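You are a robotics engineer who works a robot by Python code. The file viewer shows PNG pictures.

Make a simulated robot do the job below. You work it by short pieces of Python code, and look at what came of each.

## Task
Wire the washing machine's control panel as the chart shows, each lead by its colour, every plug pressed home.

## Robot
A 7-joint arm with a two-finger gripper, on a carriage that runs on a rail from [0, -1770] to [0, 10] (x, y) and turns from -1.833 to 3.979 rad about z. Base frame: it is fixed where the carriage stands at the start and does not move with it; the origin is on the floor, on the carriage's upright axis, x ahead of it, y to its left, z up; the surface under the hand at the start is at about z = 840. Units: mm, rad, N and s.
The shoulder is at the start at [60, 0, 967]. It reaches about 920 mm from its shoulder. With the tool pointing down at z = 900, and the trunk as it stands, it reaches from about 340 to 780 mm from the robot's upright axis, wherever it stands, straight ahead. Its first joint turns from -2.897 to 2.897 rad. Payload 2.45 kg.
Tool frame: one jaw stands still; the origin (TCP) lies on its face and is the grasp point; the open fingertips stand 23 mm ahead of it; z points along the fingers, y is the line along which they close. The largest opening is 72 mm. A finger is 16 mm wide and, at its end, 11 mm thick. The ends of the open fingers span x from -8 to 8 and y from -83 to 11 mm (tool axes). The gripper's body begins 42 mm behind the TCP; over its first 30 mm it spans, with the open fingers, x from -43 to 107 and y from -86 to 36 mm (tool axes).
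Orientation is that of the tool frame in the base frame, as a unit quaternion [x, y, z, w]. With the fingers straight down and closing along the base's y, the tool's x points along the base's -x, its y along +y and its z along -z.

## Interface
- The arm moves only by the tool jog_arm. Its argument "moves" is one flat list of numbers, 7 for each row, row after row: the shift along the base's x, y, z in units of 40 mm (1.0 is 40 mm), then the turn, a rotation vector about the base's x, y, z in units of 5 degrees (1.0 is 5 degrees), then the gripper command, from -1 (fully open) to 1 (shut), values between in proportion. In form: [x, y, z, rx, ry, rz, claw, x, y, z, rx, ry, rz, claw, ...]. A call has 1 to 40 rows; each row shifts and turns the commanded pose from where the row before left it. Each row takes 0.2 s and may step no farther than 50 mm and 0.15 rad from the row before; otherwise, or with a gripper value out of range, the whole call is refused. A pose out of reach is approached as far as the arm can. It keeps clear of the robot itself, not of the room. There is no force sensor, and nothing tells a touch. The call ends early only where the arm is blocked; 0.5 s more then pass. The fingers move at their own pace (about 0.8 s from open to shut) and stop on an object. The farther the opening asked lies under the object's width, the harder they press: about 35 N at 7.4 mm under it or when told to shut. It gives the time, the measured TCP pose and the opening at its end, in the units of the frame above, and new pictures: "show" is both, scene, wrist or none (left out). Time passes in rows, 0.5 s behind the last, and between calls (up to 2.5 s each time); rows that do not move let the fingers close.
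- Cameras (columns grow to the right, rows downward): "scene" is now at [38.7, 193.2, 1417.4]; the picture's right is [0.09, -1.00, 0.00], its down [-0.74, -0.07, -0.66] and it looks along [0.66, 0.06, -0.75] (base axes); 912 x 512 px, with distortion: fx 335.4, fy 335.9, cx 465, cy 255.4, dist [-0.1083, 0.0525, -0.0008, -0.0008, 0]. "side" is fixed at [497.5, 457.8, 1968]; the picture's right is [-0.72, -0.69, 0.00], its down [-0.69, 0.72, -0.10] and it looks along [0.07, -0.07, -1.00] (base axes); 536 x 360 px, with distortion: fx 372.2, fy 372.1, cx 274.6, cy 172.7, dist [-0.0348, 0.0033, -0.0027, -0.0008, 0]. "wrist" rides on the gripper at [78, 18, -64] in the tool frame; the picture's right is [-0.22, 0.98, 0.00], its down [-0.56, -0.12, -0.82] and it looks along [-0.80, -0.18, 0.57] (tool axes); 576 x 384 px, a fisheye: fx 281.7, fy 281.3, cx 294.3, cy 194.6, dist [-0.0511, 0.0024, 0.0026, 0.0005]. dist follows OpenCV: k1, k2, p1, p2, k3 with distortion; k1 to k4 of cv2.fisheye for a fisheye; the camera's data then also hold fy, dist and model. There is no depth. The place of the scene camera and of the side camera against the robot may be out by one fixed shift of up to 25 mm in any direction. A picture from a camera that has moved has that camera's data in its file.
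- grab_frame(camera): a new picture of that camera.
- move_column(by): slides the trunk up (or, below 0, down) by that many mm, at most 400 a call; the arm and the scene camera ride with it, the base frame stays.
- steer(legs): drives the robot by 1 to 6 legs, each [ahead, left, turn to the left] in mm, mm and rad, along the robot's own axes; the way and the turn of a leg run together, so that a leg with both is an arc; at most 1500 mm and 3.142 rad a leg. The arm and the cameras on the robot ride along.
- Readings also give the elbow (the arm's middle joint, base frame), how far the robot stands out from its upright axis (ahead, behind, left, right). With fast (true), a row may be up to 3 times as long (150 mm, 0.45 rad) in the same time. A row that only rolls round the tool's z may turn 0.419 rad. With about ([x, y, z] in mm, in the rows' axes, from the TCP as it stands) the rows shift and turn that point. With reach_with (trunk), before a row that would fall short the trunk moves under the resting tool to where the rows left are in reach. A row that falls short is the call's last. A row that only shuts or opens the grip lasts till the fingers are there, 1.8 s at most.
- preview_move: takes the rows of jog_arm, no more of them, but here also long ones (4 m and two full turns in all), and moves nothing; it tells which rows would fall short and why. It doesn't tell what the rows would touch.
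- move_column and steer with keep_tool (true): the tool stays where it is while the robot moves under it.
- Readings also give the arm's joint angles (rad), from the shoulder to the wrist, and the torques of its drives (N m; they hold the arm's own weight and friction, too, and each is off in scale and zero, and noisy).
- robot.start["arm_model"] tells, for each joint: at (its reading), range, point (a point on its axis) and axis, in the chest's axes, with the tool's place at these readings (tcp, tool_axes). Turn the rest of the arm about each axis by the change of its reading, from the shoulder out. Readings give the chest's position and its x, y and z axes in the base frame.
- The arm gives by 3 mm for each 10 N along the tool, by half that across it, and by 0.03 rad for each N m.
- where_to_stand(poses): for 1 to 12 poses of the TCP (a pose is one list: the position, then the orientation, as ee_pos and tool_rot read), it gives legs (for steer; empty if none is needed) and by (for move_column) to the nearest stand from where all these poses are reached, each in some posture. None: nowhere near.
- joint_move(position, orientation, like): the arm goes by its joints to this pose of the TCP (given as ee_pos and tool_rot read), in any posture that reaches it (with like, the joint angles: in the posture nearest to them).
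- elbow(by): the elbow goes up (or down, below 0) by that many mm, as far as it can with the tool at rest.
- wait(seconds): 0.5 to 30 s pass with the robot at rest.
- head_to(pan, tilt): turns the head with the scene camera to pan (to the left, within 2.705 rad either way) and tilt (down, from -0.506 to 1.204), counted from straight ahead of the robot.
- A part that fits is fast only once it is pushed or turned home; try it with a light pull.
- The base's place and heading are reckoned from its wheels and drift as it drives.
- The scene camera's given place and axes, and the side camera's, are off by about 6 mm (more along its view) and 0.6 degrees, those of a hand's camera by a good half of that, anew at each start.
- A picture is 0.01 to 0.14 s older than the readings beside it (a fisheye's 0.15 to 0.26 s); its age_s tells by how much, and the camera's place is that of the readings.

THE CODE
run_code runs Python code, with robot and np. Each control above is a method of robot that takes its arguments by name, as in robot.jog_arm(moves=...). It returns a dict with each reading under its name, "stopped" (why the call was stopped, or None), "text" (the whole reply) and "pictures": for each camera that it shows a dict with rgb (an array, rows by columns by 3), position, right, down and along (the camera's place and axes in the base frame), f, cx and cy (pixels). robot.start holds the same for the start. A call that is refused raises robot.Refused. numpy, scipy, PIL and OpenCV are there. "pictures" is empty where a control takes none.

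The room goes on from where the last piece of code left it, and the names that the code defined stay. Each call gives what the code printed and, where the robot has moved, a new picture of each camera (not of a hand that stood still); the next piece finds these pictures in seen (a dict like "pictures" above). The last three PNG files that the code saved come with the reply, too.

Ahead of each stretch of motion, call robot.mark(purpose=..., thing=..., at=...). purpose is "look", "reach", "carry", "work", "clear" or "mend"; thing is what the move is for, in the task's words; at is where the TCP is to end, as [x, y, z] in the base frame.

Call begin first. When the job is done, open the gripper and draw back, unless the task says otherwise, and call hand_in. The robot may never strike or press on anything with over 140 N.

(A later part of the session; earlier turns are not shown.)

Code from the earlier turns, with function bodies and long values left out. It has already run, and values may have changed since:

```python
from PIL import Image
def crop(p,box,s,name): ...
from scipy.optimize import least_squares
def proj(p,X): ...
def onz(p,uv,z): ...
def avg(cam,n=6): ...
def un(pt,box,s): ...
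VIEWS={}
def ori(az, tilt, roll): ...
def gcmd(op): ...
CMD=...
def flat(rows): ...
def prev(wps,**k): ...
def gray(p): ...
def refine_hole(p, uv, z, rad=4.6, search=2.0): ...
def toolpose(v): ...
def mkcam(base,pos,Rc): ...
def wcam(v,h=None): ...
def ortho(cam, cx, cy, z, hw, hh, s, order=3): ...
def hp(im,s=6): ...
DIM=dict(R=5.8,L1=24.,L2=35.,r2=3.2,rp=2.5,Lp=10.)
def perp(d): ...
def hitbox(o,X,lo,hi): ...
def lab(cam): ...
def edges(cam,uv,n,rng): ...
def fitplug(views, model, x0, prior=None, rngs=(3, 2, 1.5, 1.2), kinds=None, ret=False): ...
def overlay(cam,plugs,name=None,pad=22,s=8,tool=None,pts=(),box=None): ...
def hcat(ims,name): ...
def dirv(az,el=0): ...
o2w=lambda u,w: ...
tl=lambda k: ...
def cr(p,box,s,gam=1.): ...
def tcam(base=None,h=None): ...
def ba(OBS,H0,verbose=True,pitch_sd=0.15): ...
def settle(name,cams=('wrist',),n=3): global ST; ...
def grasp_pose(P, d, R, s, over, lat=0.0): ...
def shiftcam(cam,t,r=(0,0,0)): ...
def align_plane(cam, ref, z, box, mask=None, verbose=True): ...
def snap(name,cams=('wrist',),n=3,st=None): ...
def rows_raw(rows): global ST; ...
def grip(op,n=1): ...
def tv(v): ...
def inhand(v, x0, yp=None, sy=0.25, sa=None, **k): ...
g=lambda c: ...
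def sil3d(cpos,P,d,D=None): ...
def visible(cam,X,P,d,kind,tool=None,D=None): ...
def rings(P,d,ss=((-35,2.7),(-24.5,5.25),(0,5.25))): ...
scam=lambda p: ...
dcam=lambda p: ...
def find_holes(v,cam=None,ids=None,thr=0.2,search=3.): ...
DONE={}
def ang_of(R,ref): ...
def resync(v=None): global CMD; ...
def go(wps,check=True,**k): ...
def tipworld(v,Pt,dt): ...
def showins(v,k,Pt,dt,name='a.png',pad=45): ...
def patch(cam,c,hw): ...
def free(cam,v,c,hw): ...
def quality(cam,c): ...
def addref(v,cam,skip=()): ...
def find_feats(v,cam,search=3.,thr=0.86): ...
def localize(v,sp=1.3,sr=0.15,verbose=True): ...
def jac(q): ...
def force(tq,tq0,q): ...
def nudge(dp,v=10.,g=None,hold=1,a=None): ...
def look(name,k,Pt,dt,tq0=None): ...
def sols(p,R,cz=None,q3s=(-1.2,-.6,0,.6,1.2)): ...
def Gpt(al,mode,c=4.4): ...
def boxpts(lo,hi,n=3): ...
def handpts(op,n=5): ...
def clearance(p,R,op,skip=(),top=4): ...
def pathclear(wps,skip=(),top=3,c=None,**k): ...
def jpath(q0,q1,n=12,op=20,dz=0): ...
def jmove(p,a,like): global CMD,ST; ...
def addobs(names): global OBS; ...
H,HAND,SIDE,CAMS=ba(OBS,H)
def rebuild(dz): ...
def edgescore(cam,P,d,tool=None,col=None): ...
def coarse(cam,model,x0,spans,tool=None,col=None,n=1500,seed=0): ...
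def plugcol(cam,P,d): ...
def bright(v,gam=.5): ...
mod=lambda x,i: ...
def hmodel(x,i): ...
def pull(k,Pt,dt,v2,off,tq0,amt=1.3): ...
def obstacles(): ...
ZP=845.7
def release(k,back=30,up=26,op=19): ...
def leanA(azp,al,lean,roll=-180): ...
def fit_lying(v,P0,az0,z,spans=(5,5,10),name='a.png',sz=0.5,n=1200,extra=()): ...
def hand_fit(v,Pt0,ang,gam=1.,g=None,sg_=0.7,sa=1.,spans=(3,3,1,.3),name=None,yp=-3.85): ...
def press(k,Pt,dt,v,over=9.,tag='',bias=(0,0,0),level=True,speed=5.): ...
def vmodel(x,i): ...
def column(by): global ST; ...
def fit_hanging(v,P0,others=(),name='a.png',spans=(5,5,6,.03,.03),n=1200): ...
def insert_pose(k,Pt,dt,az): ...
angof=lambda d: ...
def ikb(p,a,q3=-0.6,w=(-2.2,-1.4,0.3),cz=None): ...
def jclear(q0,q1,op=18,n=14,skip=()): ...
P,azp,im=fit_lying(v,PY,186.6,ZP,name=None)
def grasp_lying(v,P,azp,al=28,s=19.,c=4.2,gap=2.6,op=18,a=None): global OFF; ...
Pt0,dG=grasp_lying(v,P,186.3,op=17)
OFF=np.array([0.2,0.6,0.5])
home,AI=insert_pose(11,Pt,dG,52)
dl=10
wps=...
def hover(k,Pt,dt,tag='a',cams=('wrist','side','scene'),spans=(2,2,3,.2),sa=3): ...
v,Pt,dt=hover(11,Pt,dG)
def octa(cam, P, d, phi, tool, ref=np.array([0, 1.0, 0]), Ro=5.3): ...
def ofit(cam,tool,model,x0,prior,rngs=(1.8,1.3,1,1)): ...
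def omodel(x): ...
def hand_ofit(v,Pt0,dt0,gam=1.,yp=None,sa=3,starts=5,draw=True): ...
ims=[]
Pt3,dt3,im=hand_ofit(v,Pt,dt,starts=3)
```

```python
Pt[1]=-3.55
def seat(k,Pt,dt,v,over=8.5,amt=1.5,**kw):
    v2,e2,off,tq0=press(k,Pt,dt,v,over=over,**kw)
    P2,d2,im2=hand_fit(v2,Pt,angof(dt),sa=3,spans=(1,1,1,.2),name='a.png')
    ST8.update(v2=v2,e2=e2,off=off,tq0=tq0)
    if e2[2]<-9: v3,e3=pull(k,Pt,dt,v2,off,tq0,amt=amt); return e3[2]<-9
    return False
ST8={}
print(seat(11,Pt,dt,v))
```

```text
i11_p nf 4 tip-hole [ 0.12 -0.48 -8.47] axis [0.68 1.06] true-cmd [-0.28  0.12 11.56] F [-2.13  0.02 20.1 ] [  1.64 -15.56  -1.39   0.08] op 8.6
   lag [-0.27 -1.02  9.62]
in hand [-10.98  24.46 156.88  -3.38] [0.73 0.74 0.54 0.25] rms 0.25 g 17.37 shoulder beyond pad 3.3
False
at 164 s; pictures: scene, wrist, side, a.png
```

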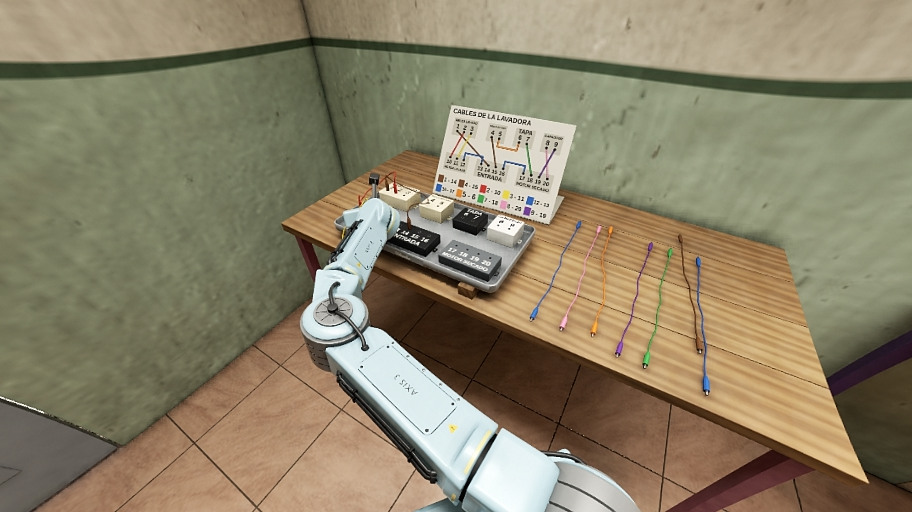

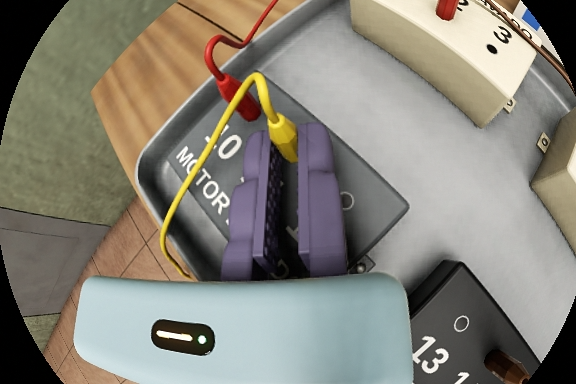

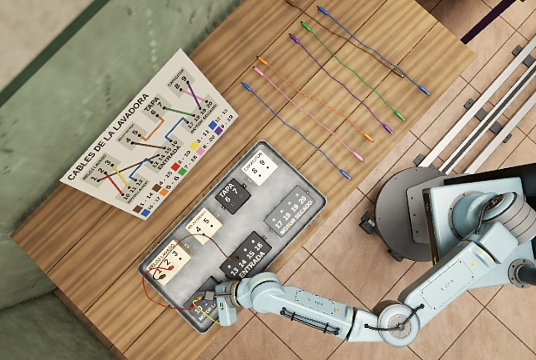

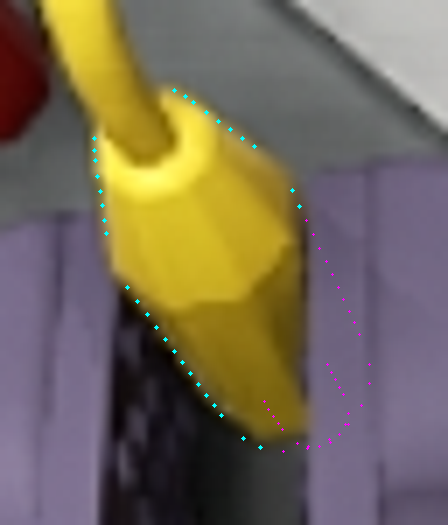

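```python
v3,e3=pull(11,Pt,dt,ST8['v2'],ST8['off'],ST8['tq0'],amt=2.0)
```

```text
i11_q nf 4 tip-hole [ 0.05 -0.59 -8.32] axis [-0.03 -0.23] true-cmd [0.32 1.7  0.56] F [-3.31 -3.38  0.36] [  0.9  -29.99  -9.31  -1.78] op 8.6
   lag [ 0.33  0.56 -1.37]
at 165 s; pictures: scene, wrist, side
```

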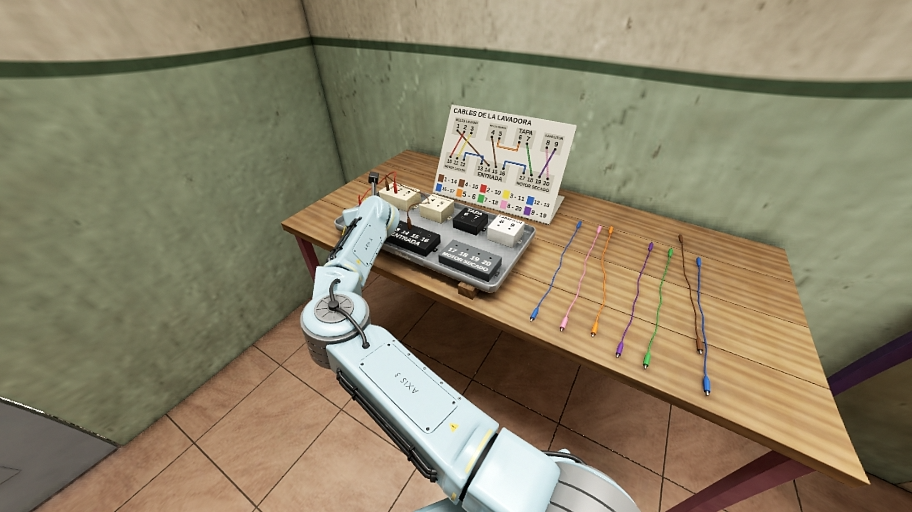

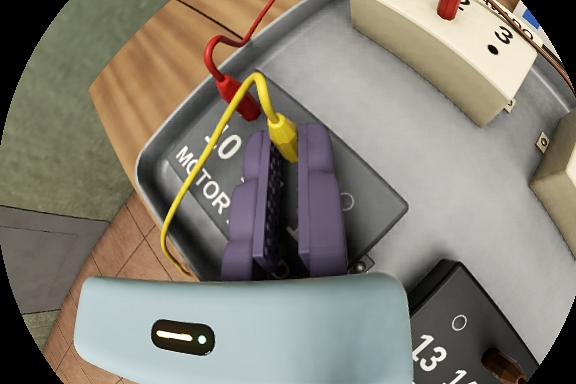

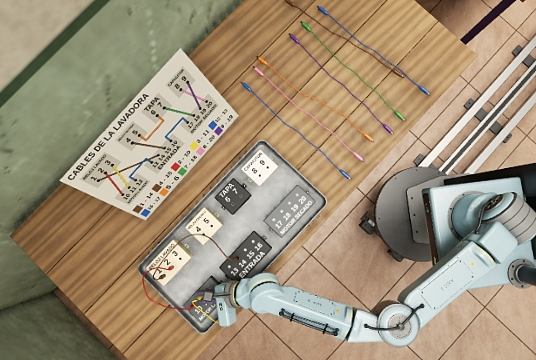

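```python
DONE[11]='yellow'
nudge(np.array([0,0,-1.3]),v=4,hold=0)
w0=release(11,back=50,up=22,op=17)
go(w0,v=30); v=settle('r11',('wrist','scene')); localize(v)
def seated(v,ks,name='a.png',s=8):
    cam=v['cam']; tlv=(*v['loc'],v['op']); ims=[]
    for k in ks:
        mod=lambda x,i:(H[k]+[x[1],x[2],x[0]],np.array([0,0,-1.]),DIM)
        x,sg,e=fitplug([(cam,tlv)],mod,[0.3,0,0],prior=lambda x:x[1:]/.12,kinds=['side','taper','rim','rear'],rngs=(2,1.5,1,1)); print(k,DONE.get(k),'shoulder above block %.2f +- %.2f'%(x[0],sg[0]),x[1:],'rms %.2f'%e)
        ims.append(overlay(cam,[],pts=rings(H[k],np.array([0,0,-1.]),((-35.3,2.7),(-24.5,5.2),(0,5.2))),pad=10,s=s))
    hcat(ims,name)
seated(v,[10,11])
```

```text
opening 16.9 None
t 167.2 n 3 pos [449.6 710.7 945. ] err [ 0.56 -0.59  0.3 ] rot err [-0.06 -0.04  0.02] op 16.9 q [-0.77  1.45 -1.5   1.38 -0.55 -0.85 -0.87] chestz 986.9
feats 14 holes [3, 13, 15, 16] rms 0.15 true [450.87 711.4  946.47] +- [0.09 0.14 0.12] true-cmd [1.83 0.12 1.77] [-0.16  0.07 -0.03] true-read [1.17 0.7  1.37]
10 red shoulder above block 0.20 +- 0.24 [-0.76  0.03] rms 0.54
11 yellow shoulder above block 0.50 +- 0.27 [ 0.18 -0.05] rms 0.36
at 168 s; pictures: scene, wrist, side, a.png
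```

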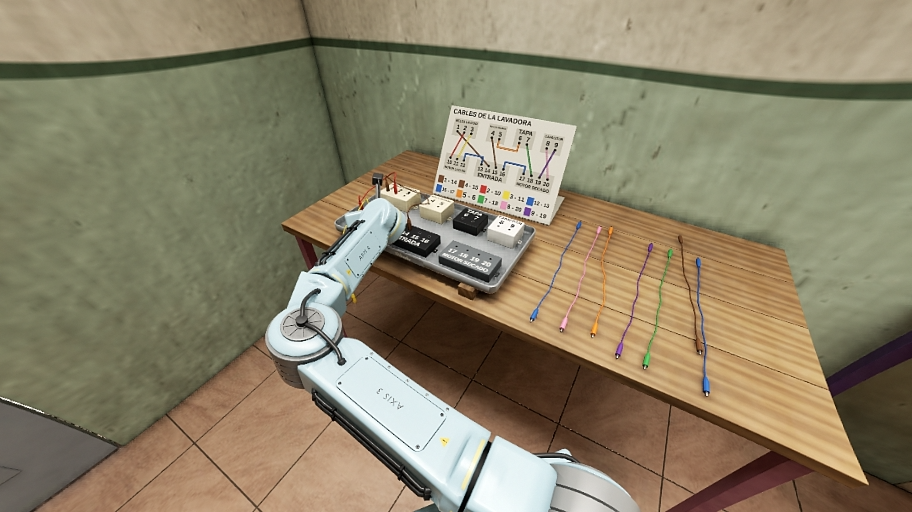

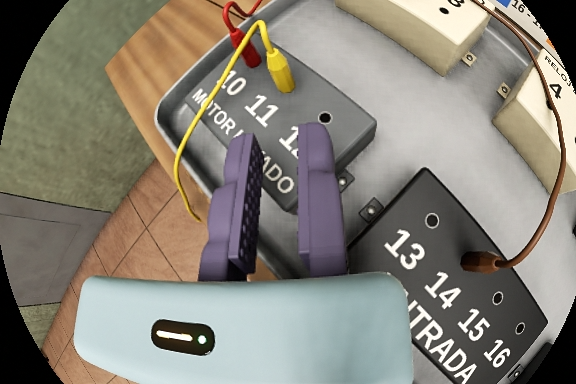

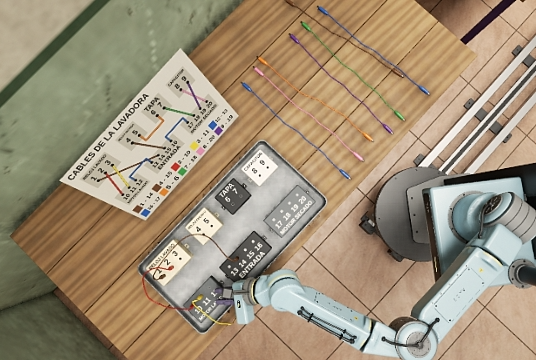

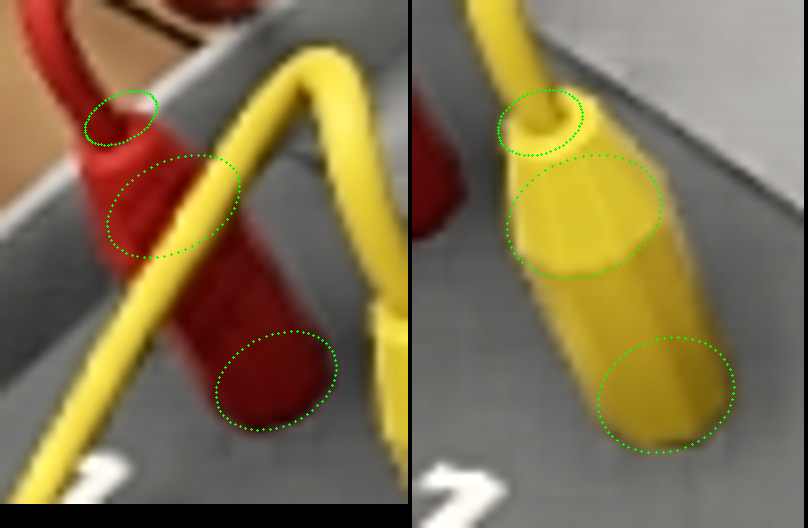

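```python
robot.mark(purpose="reach",thing="yellow lead, hanging plug",at=[350,765,660])
wps=[([355,695,955],(48,60,-180),gcmd(24)),([285,705,870],(42,60,-180),gcmd(28)),([298,725,735],(38,63,-180),gcmd(28))]
print(pathclear(wps),prev(wps+[([350,765,660],(38,64,-180),gcmd(28))]))
go(wps,v=42); v=settle('h2a',('wrist','scene'),n=3); localize(v)
crop(v['pics']['wrist'],(200,0,400,160),4,'a.png')
```

```text
[(28.1, 'fix', 'blk10'), (28.7, 'mov', 'blk10'), (33.6, 'box', 'rimF')] (12, 'every row is in reach')
t 170.2 n 10 pos [298.2 725.1 737.1] err [0.2 0.1 2.1] rot err [-0.03 -0.02  0.04] op 27.8 q [-1.09  1.76 -1.36  1.4  -0.86 -0.3  -0.45] chestz 985.5
feats 0 holes [] rms 0.00 true [298.36 725.86 738.35] +- [1.3 1.3 1.3] true-cmd [0.36 0.86 3.35] [-0.1  -0.02  0.12] true-read [0.36 0.66 0.95]
at 171 s; pictures: scene, wrist, side, a.png
```

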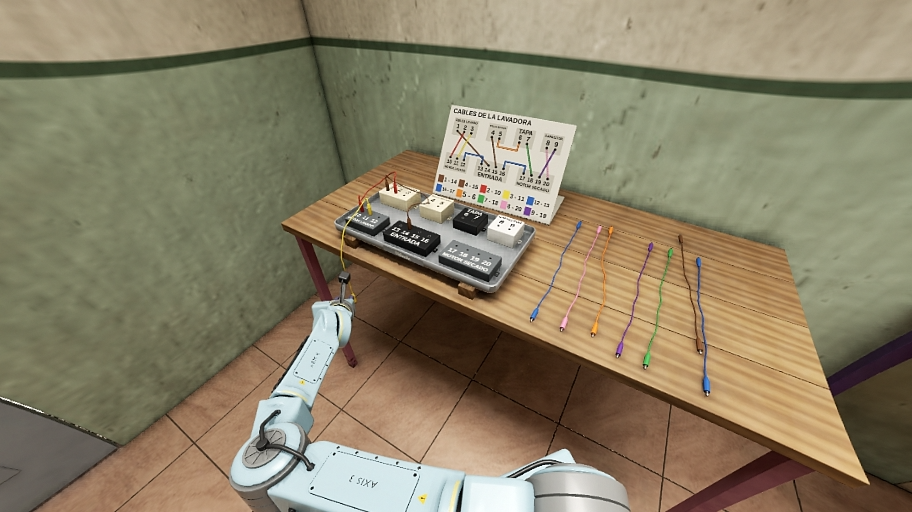

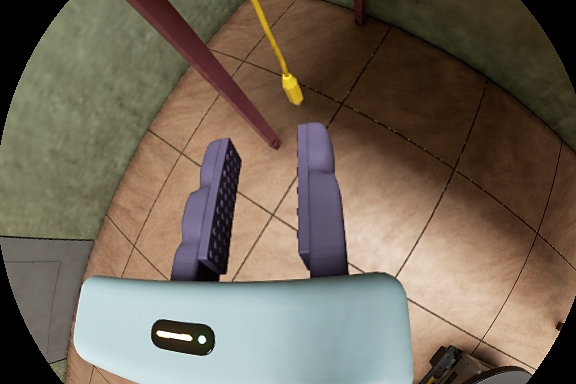

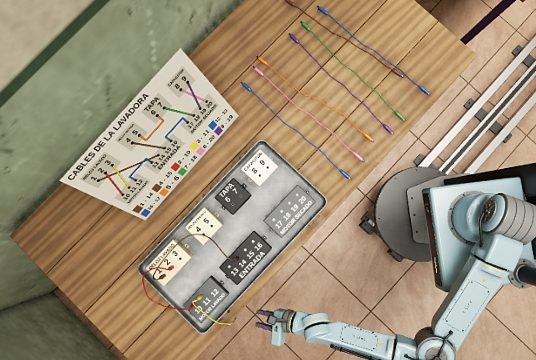

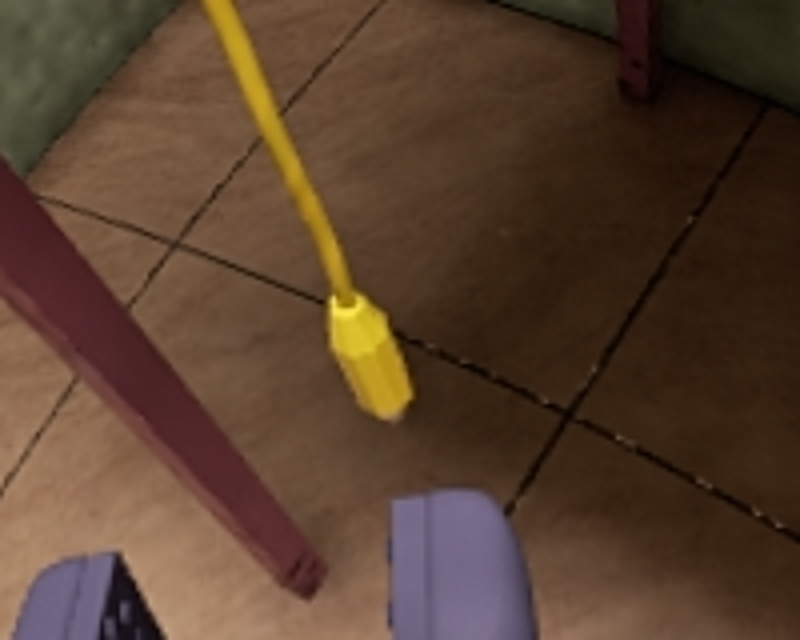

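```python
def hang_guess(v,uv,zs=np.arange(600,800,6.)):
    # uv: pixel of the sleeve's middle
    cam=v['cam']; tlv=(*v['loc'],v['op']); best=None
    for z in zs:
        P=onz(cam,uv,z+15)[0]-[0,0,15]
        if not 330<P[0]<385: continue
        x,s=coarse(cam,vmodel,[*P,0,0],(2,2,3,.02,.02),tlv,n=120); 
        if best is None or s>best[0]+1e-3: best=(s,x)
    x,sg,e=fitplug([(cam,tlv)],vmodel,best[1],prior=lambda x:np.r_[x[3:]/.02],rngs=(2,1.5,1,1)); print('guess',x,sg,'rms %.2f'%e); return x
x=hang_guess(v,un((372,362),(200,0),4)); va=v
G,dG=Gpt(28,'A',5.5); AH=(38,62,-180); R=ori(*AH); OFF=v['loc'][0]-CMD['p']
pk=x[:3]+[0,0,19.5]-R@(G+[0,-4,0]); pre=pk-32*dirv(38)
go([(pre-OFF,AH,gcmd(24))],v=30); v=settle('h2b',n=3); localize(v)
x,_=fit_hanging(v,x,spans=(4,4,8,.03,.03))
```

```text
guess [355.87 782.58 652.61   0.03   0.03] [0.6  0.8  1.93 0.01 0.01] rms 0.21
t 171.8 n 4 pos [321.5 744.3 674.1] err [ 0.97 -0.06  1.61] rot err [ 0.02 -0.13  0.1 ] op 23.8 q [-0.96  1.78 -1.23  1.17 -1.02 -0.12 -0.44] chestz 985.5
feats 0 holes [] rms 0.00 true [321.79 745.15 675.72] +- [1.3 1.3 1.3] true-cmd [1.27 0.79 3.23] [-0.08 -0.01  0.06] true-read [0.19 0.95 1.32]
hanging [357.55 782.7  648.91   0.03   0.05] [0.25 0.41 0.92 0.01 0.01] rms 0.28 score 15.0
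at 172 s; pictures: scene, wrist, side, a.png
```

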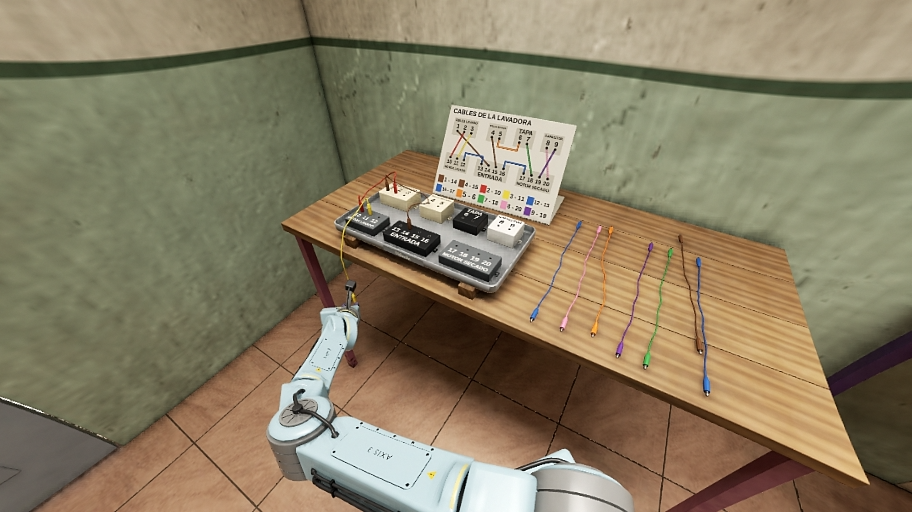

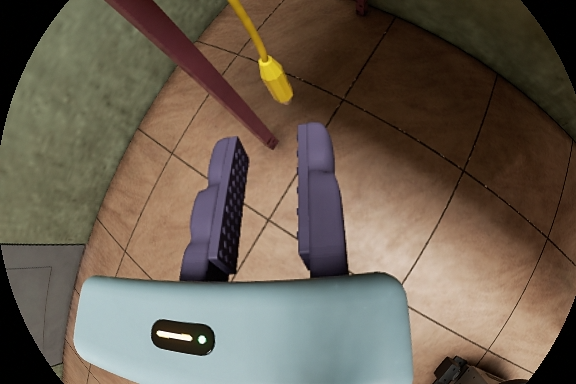

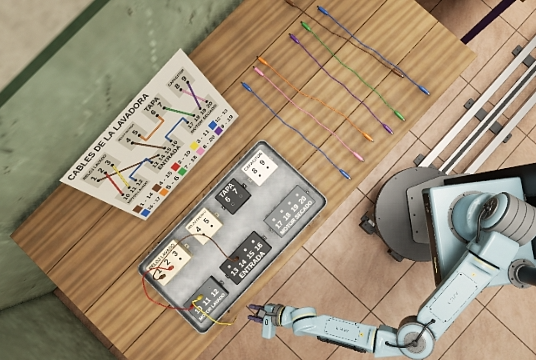

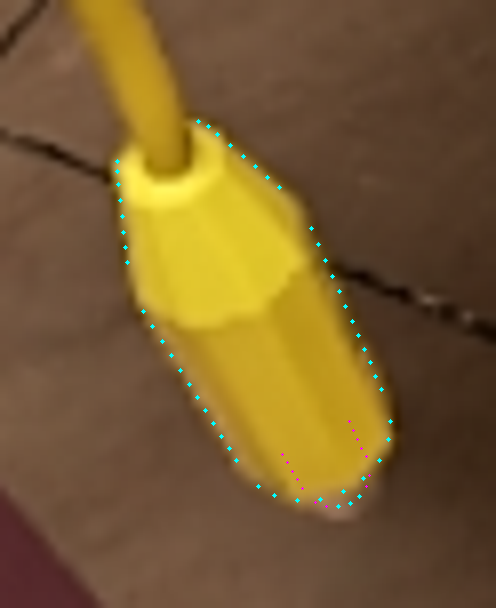

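```python
def grasp_hanging(v,x,AH,c=6.,s=19.5,gap=3.):
    global OFF
    OFF=v['loc'][0]-CMD['p']; P,d,_=vmodel(x,0); R=ori(*AH); dG=R.T@d; dG[1]=0; dG/=np.linalg.norm(dG); G,_=Gpt(180-angof(dG),'A',c)
    pk=P-s*d-R@(G+[0,-gap,0]); print('grasp',pk,clearance(pk,R,20,top=2))
    go([(pk-6*dirv(AH[0])-OFF,AH,gcmd(20)),(pk-OFF,AH,gcmd(18))],v=14,hold=1); grip(0); return G+s*dG,dG
x[2]-=1.0
Pt0,dG=grasp_hanging(v,x,(38,63,-180),c=5.5); v=settle('h2c',n=4); print(Pt0,angof(dG))
Pt,dt,_=hand_fit(v,Pt0,angof(dG),sa=3,spans=(3,3,4,.4),name='b.png')
OFF=np.array([0.5,1.,1.8]); home,AI=insert_pose(3,Pt,dt,50); print(home,AI,clearance(home,ori(*AI),9))
wps=[([308,750,725],(40,62,-180),1),([278,745,865],(46,58,-180),1),([320,770,1020],(54,60,-180),1),([465,800,1075],(58,63,-180),1),([555,745,1035],(53,AI[1],-180),1),(home+[0,0,25]-OFF,AI,1)]
print(prev(wps+[(home-[0,0,9],AI,1)],v=36),pathclear(wps,v=36))
```

```text
grasp [346.55 764.84 670.98] [(19.3, 'cam', 'table'), (39.6, 'arm', 'table')]
t 173.6 n 5 pos [345.1 764.5 669.6] err [-0.19  0.45  1.85] rot err [-0.23 -0.03 -0.11] op 17.6 q [-0.81  1.71 -1.03  1.   -1.2   0.07 -0.58] chestz 985.5
opening 8.6 None
[-11.64  -3.9   28.  ] 149.97506769264547
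in hand [-12.25  30.73 153.34  -3.43] [1.09 1.14 0.63 0.37] rms 0.28 g 20.47 shoulder beyond pad 7.3
[587.71 714.7  943.85] (50, np.float64(63.338417427585085), -180) [(7.3, 'fix', 'blk1'), (7.3, 'mov', 'blk1'), (16.6, 'mov', 'plug2'), (24.1, 'box', 'plug14')]
(23, 'every row is in reach') [(19.7, 'mov', 'plug2'), (21.4, 'cam', 'table'), (30.2, 'fix', 'plug2')]
at 175 s; pictures: scene, wrist, side, b.png
```

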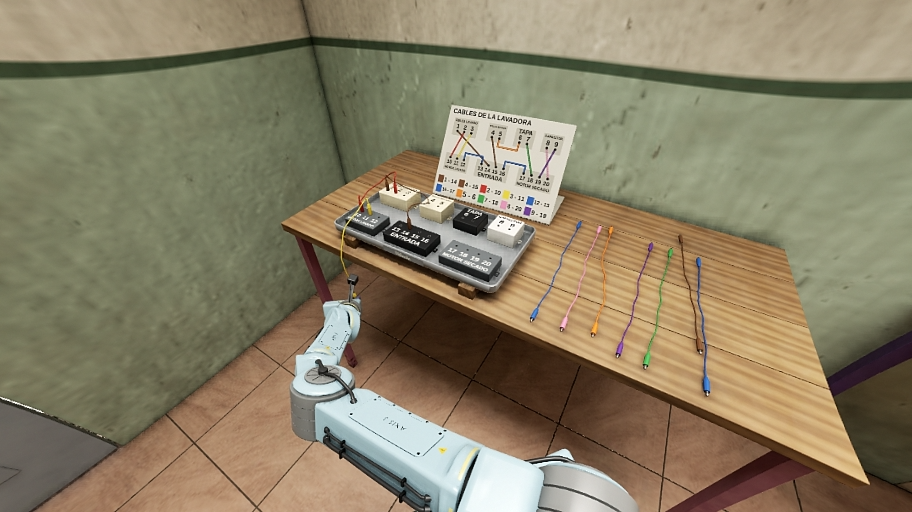

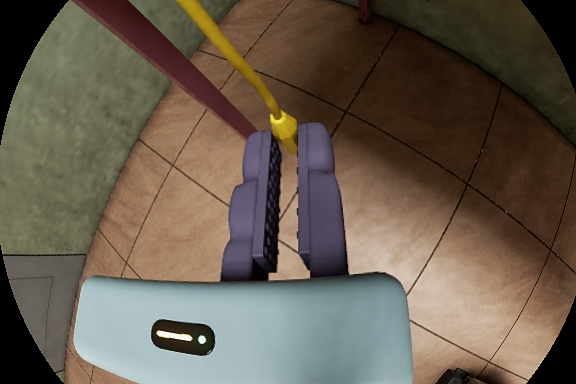

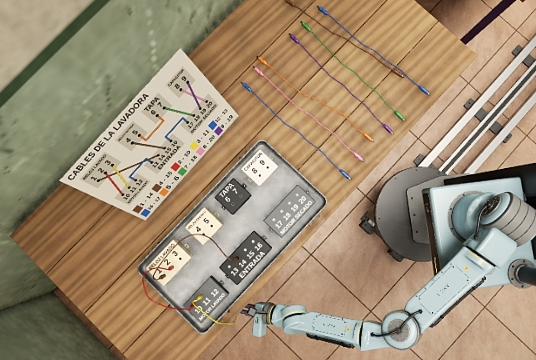

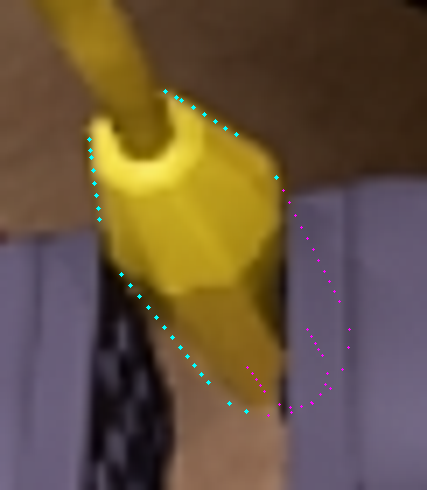

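```python
robot.mark(purpose="mend",thing="grip on the yellow plug",at=[349,767,669])
grip(15); nudge(3.2*dirv(38)+[0,0,-1.5],v=5); grip(0); v=settle('h2d',n=4)
Pt,dt,_=hand_fit(v,[-11.5,0,26],152,sa=3,spans=(3,3,4,.4),name='b.png',yp=-3.7)
```

```text
opening 14.7 None
opening 9.0 None
in hand [-12.51  28.22 153.13  -3.59] [0.84 0.81 0.5  0.28] rms 0.26 g 19.05 shoulder beyond pad 6.4
at 178 s; pictures: scene, wrist, side, b.png
```

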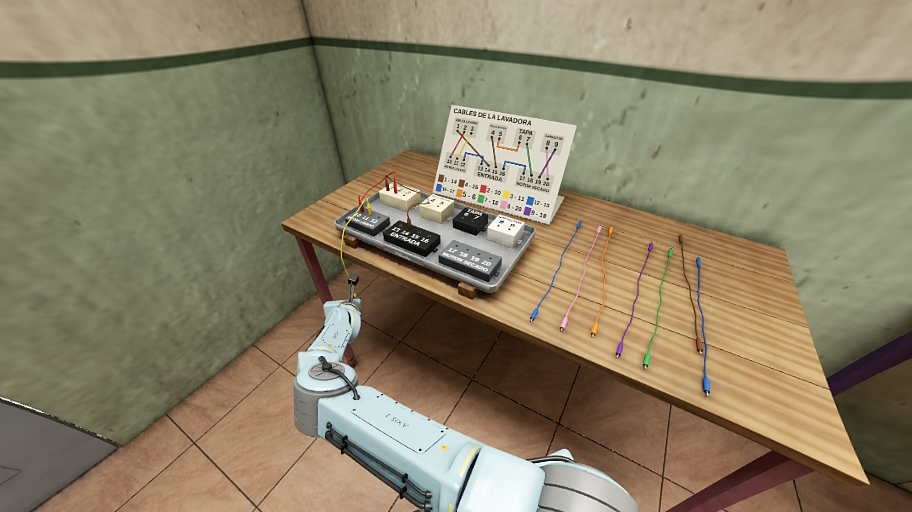

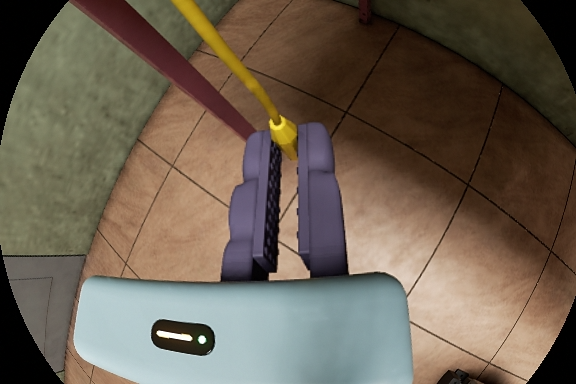

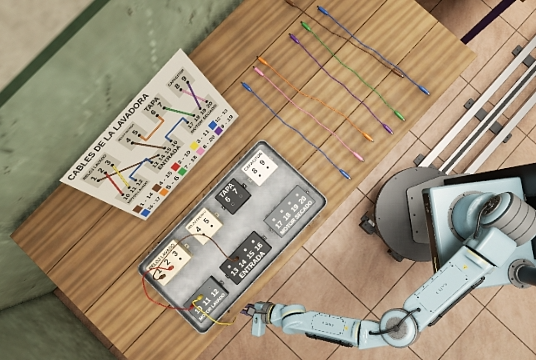

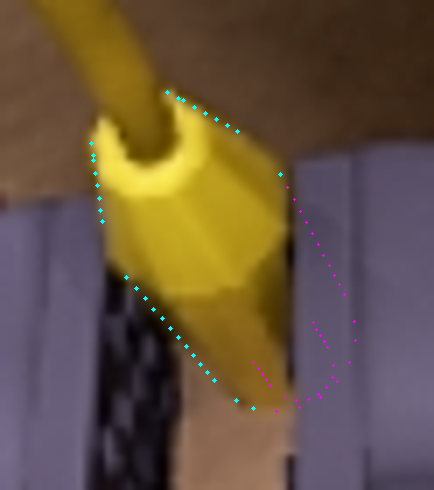

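```python
home,AI=insert_pose(3,Pt,dt,50)
robot.mark(purpose="carry",thing="yellow lead to socket 3",at=[float(x) for x in home])
wps=[([308,750,725],(40,62,-180),1),([278,745,865],(46,58,-180),1),([320,770,1020],(54,60,-180),1),([465,800,1075],(58,63,-180),1),([555,745,1035],(53,AI[1],-180),1),(home+[0,0,25]-OFF,AI,1)]
go(wps,v=36); v,Pt,dt=hover(3,Pt,dt)
```

```text
t 183.1 n 22 pos [588.2 714.1 966.7] err [-0.7  -1.37  0.48] rot err [-0.06  0.17  0.13] op 9.0 q [-0.36  1.39 -1.35  0.82 -0.94 -0.7  -0.66] chestz 986.0
feats 17 holes [5, 6] rms 0.06 true [588.67 714.88 967.64] +- [0.1  0.11 0.1 ] true-cmd [-0.23 -0.59  1.42] [-0.06  0.12  0.17] true-read [0.37 0.78 0.84]
in hand [-13.07  28.51 153.59  -3.7 ] [0.94 0.95 0.5  0.31] rms 0.34 g 19.52 shoulder beyond pad 7.0
tip-hole [-0.99 -1.59 14.05] axis deg [-0.42 -0.42]
at 184 s; pictures: scene, wrist, side, a.png
```

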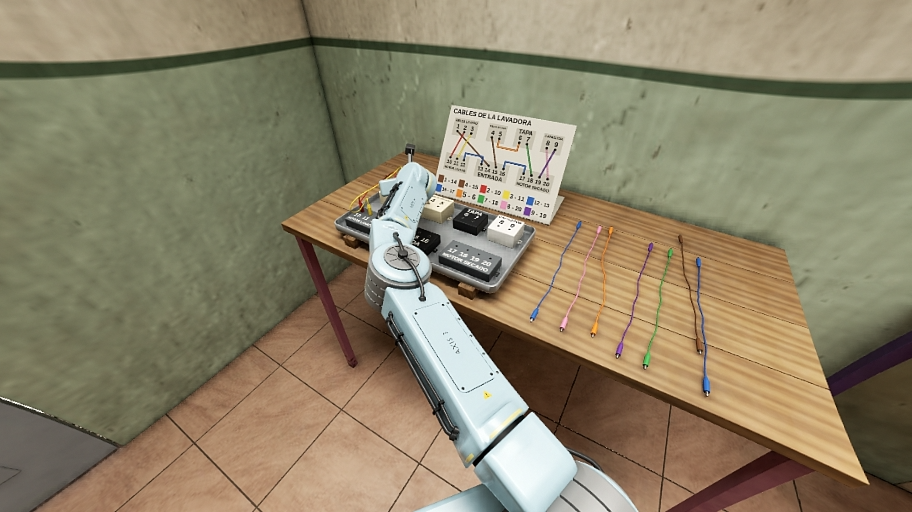

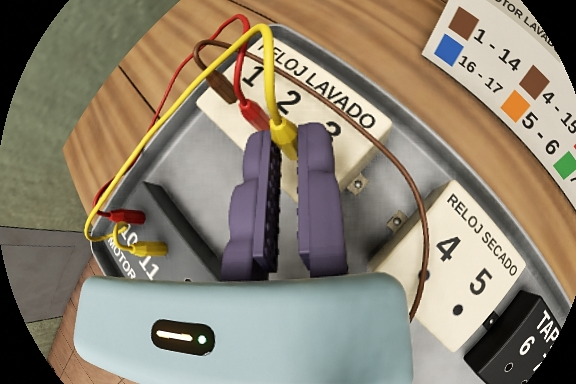

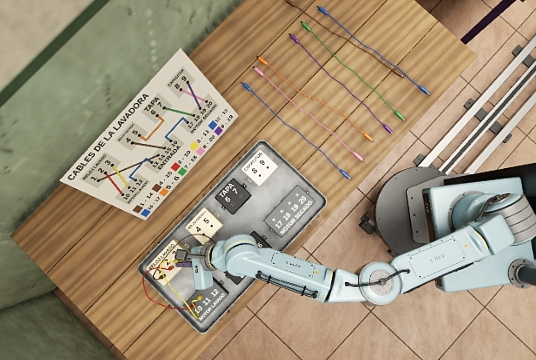

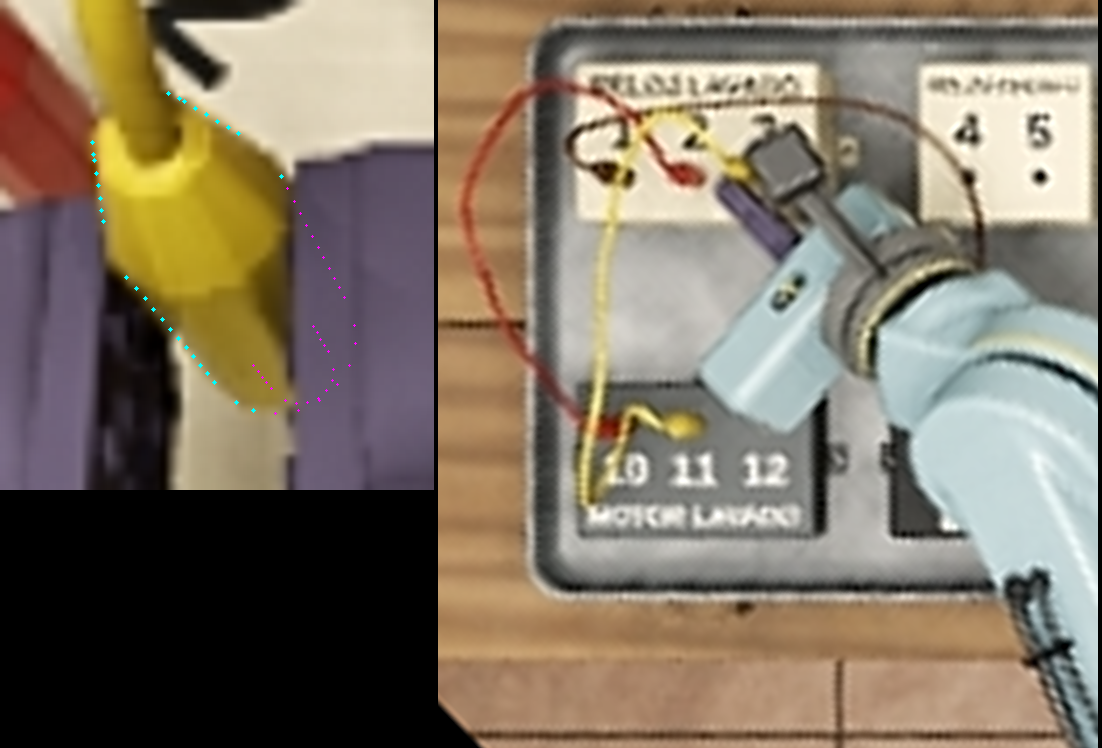

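```python
Pt=np.array([-12.8,-3.7,28.4])
def seat(k,Pt,dt,v,over=8.5,amt=2.0,**kw):
    v2,e2,off,tq0=press(k,Pt,dt,v,over=over,**kw)
    P2,d2,im2=hand_fit(v2,Pt,angof(dt),sa=3,spans=(1,1,1,.2),name='a.png')
    ST8.update(v2=v2,e2=e2,off=off,tq0=tq0)
    if e2[2]<-8.2: v3,e3=pull(k,Pt,dt,v2,off,tq0,amt=amt); return abs(e3[2]-e2[2])<0.5
    return False
print(seat(3,Pt,dt,v))
```

```text
i3_p nf 9 tip-hole [ 0.26  0.18 -9.94] axis [0.62 0.79] true-cmd [-0.4  -0.85  9.63] F [-0.57 -0.53 14.25] [  0.74 -19.74  -2.82  -1.65] op 9.0
   lag [-0.16 -0.25  8.21]
in hand [-12.09  26.01 154.95  -3.09] [0.85 0.9  0.56 0.3 ] rms 0.36 g 17.92 shoulder beyond pad 5.0
i3_q nf 9 tip-hole [ 0.21  0.09 -9.81] axis [-0.1  -0.21] true-cmd [ 0.16 -0.11 -0.02] F [-0.38 -1.67 -2.09] [ -0.12 -32.98  -7.5   -4.09] op 9.0
   lag [ 0.4   0.49 -1.43]
True
at 188 s; pictures: scene, wrist, side, a.png
```

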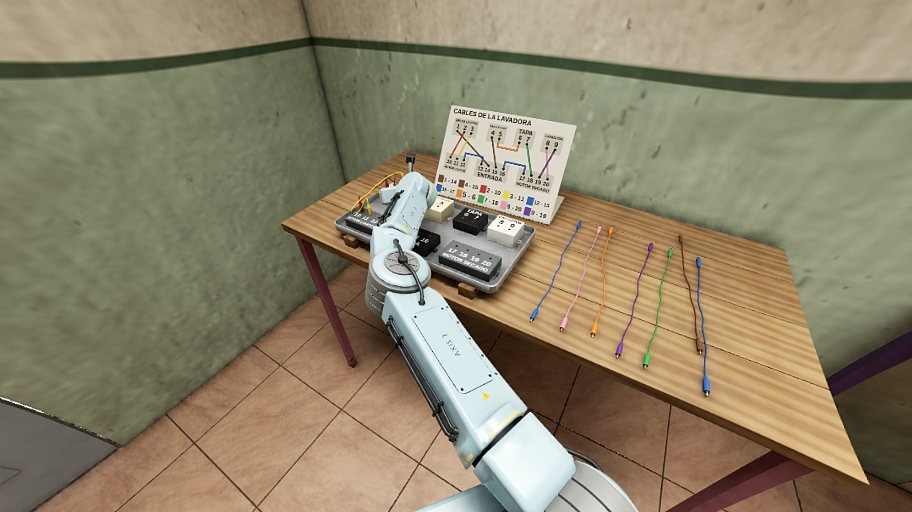

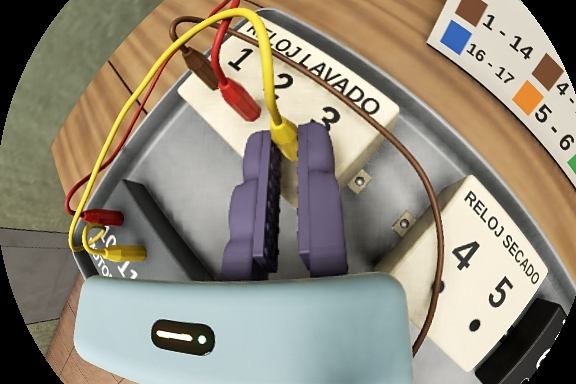

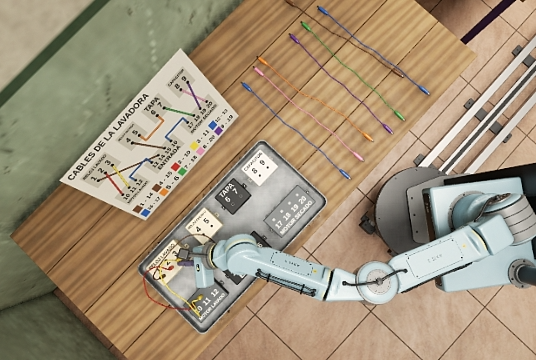

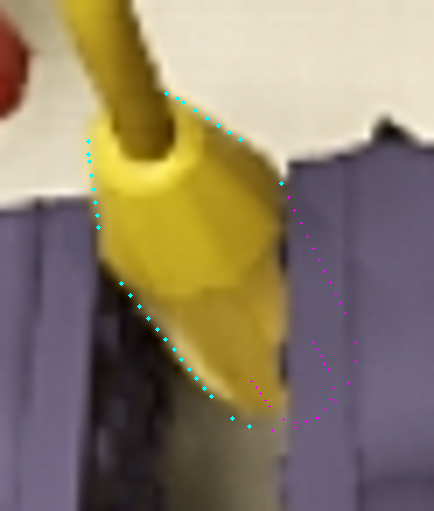

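```python
DONE[3]='yellow'
nudge(np.array([0,0,-1.3]),v=4,hold=0)
go(release(3,back=45,up=40,op=17),v=30); v=settle('r3'); localize(v); seated(v,[1,2,3],name='b.png',s=6)
def reach_near(P,azp,label,al=28,op=17,via=None,h=30):
    G,dG=Gpt(al,'A',4.2); A1=(azp-180,-al,-180); R=ori(*A1); pk=P-19*dirv(azp)-R@(G+[0,-2.6,0]); gq=gcmd(op)
    robot.mark(purpose="reach",thing=label,at=[float(x) for x in pk]); p=CMD['p']; ph=pk+[0,0,h]
    for dl in(8,16,0,25,-8):
        mids=[]
        for f,z,tl_ in via or((.35,1055,50),(.7,1030,12)):
            m=p*(1-f)+(pk+[10,0,0])*f; m[2]=z; aa=np.degrees(np.arctan2(m[1]-54,m[0]-38))+dl
            mids.append((m,(aa*(1-f*f)+A1[0]*f*f,tl_,-180),gq))
        pre=ph+[0,0,50]+(p-ph)*[.1,.1,0]
        wps=mids+[(pre,(A1[0],-al*.65,-180),gq),(ph,A1,gq)]
        t=prev(wps+[(pk,A1,gq)])
        if 'every row' in t[1]: break
        print(dl,t)
    print('dl',dl,pathclear(wps)); go(wps,v=45)
PB=np.array([409.2,235.9,ZP])
reach_near(PB,181.2,"blue lead for 12-13, near plug"); v=settle('g5a',('wrist','side')); localize(v)
P,azp,im=fit_lying(v,PB,181.2,ZP,name=None)
hcat([im,ortho(dcam(v['pics']['side']),520,740,920,180,150,2.5)],'a.png')
```

```text
opening 16.7 None
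t 190.1 n 4 pos [562.2 679.8 984.5] err [-0.24 -0.68  2.41] rot err [-0.21  0.16  0.02] op 16.7 q [-0.49  1.3  -1.32  1.13 -0.78 -0.78 -0.9 ] chestz 984.9
feats 32 holes [4, 5, 6, 7, 12] rms 0.05 true [562.22 681.62 983.93] +- [0.09 0.09 0.07] true-cmd [-0.21  1.14  1.84] [-0.2   0.08  0.06] true-read [-0.68  0.62  2.23]
1 brown shoulder above block 0.19 +- 0.26 [-0.1   0.04] rms 0.37
2 red shoulder above block -2.08 +- 0.70 [0.08 1.03] rms 0.56
3 yellow shoulder above block 1.07 +- 0.38 [-0.39  0.01] rms 0.41
dl 8 [(31.1, 'body', 'rimR'), (32.5, 'fix', 'table'), (32.5, 'mov', 'table')]
t 194.7 n 18 pos [432.7 228.4 895.9] err [ 0.63 -1.48  0.34] rot err [-0.39  0.24  0.08] op 16.7 q [-0.2   1.04 -1.19  1.8  -1.69 -1.9   0.13] chestz 984.8
feats 0 holes [] rms 0.00 true [432.53 229.84 895.66] +- [1.3 1.3 1.3] true-cmd [ 0.47 -0.04  0.1 ] [-0.36  0.13  0.07] true-read [-0.07  1.34 -0.04]
plug [407.59 235.38 180.69 845.52] [0.45 0.1  0.19 0.28] rms 0.28 score 15.0
at 195 s; pictures: scene, wrist, side, b.png, a.png
```

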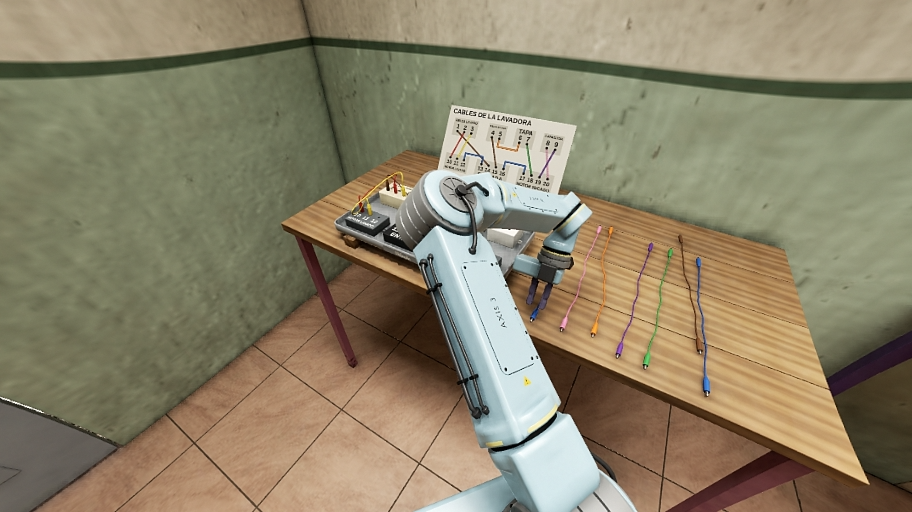

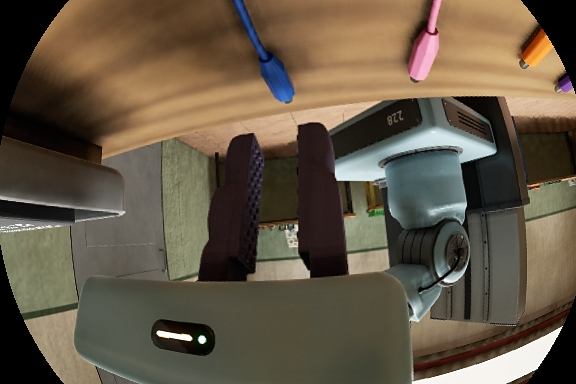

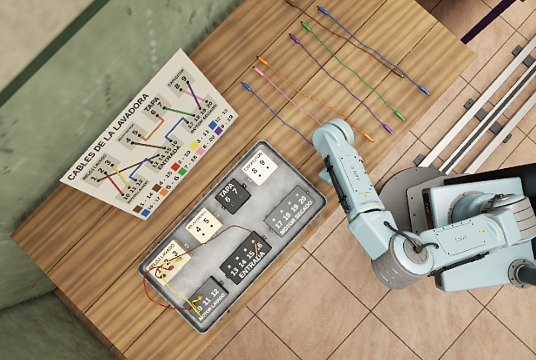

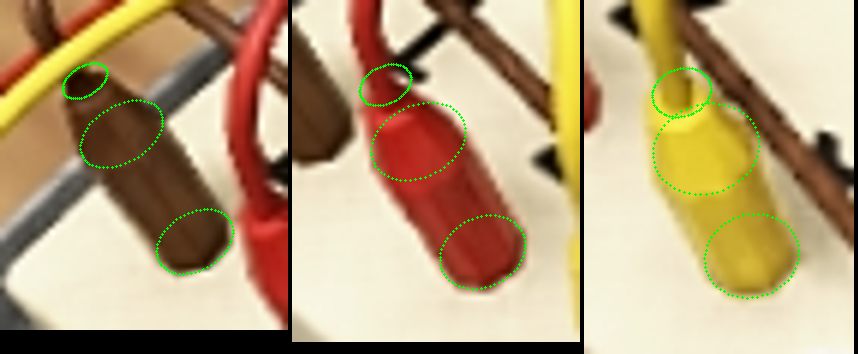

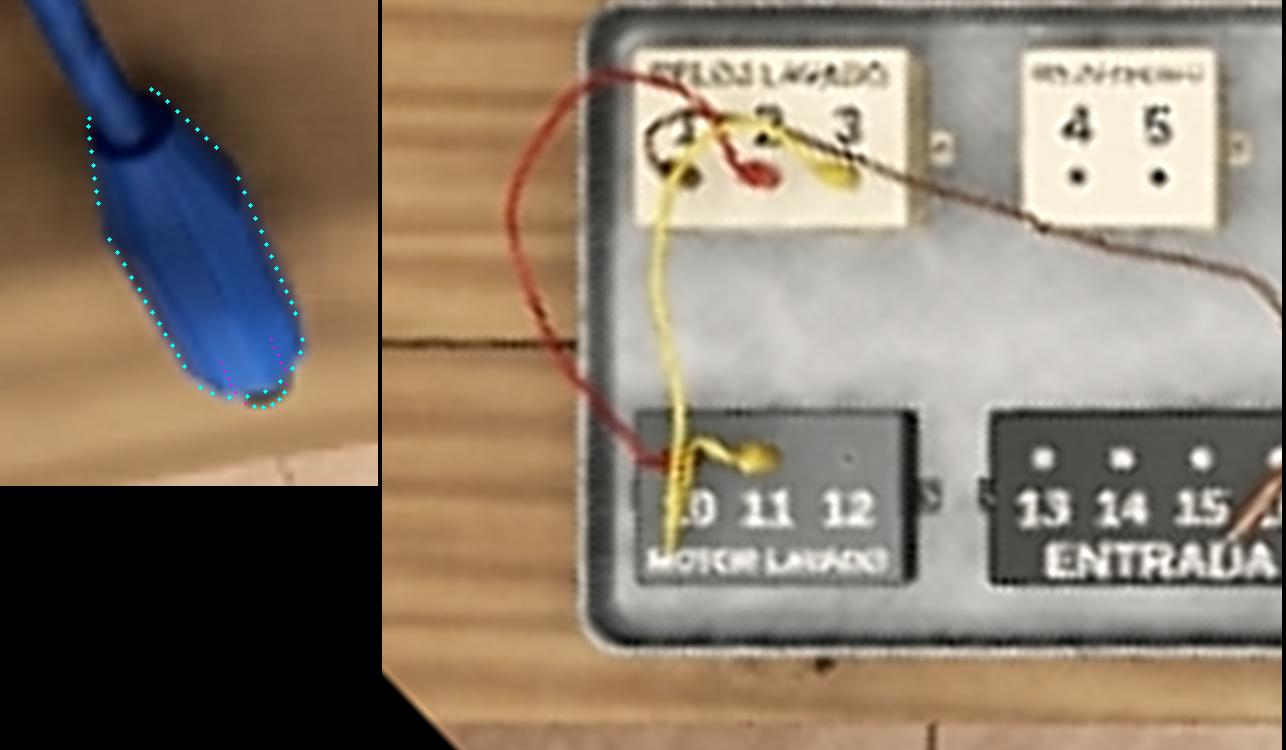

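```python
crop(VIEWS['r3']['pics']['wrist'],(60,0,576,384),2.4,'a.png')
sd=dcam(avg('side',6)); Image.fromarray(ortho(sd,530,660,910,240,140,3)).save('b.png')
sc=avg('scene',5); crop(sc,(325,160,445,260),8,'c.png')
```

```text
at 195 s; pictures: a.png, b.png, c.png
```

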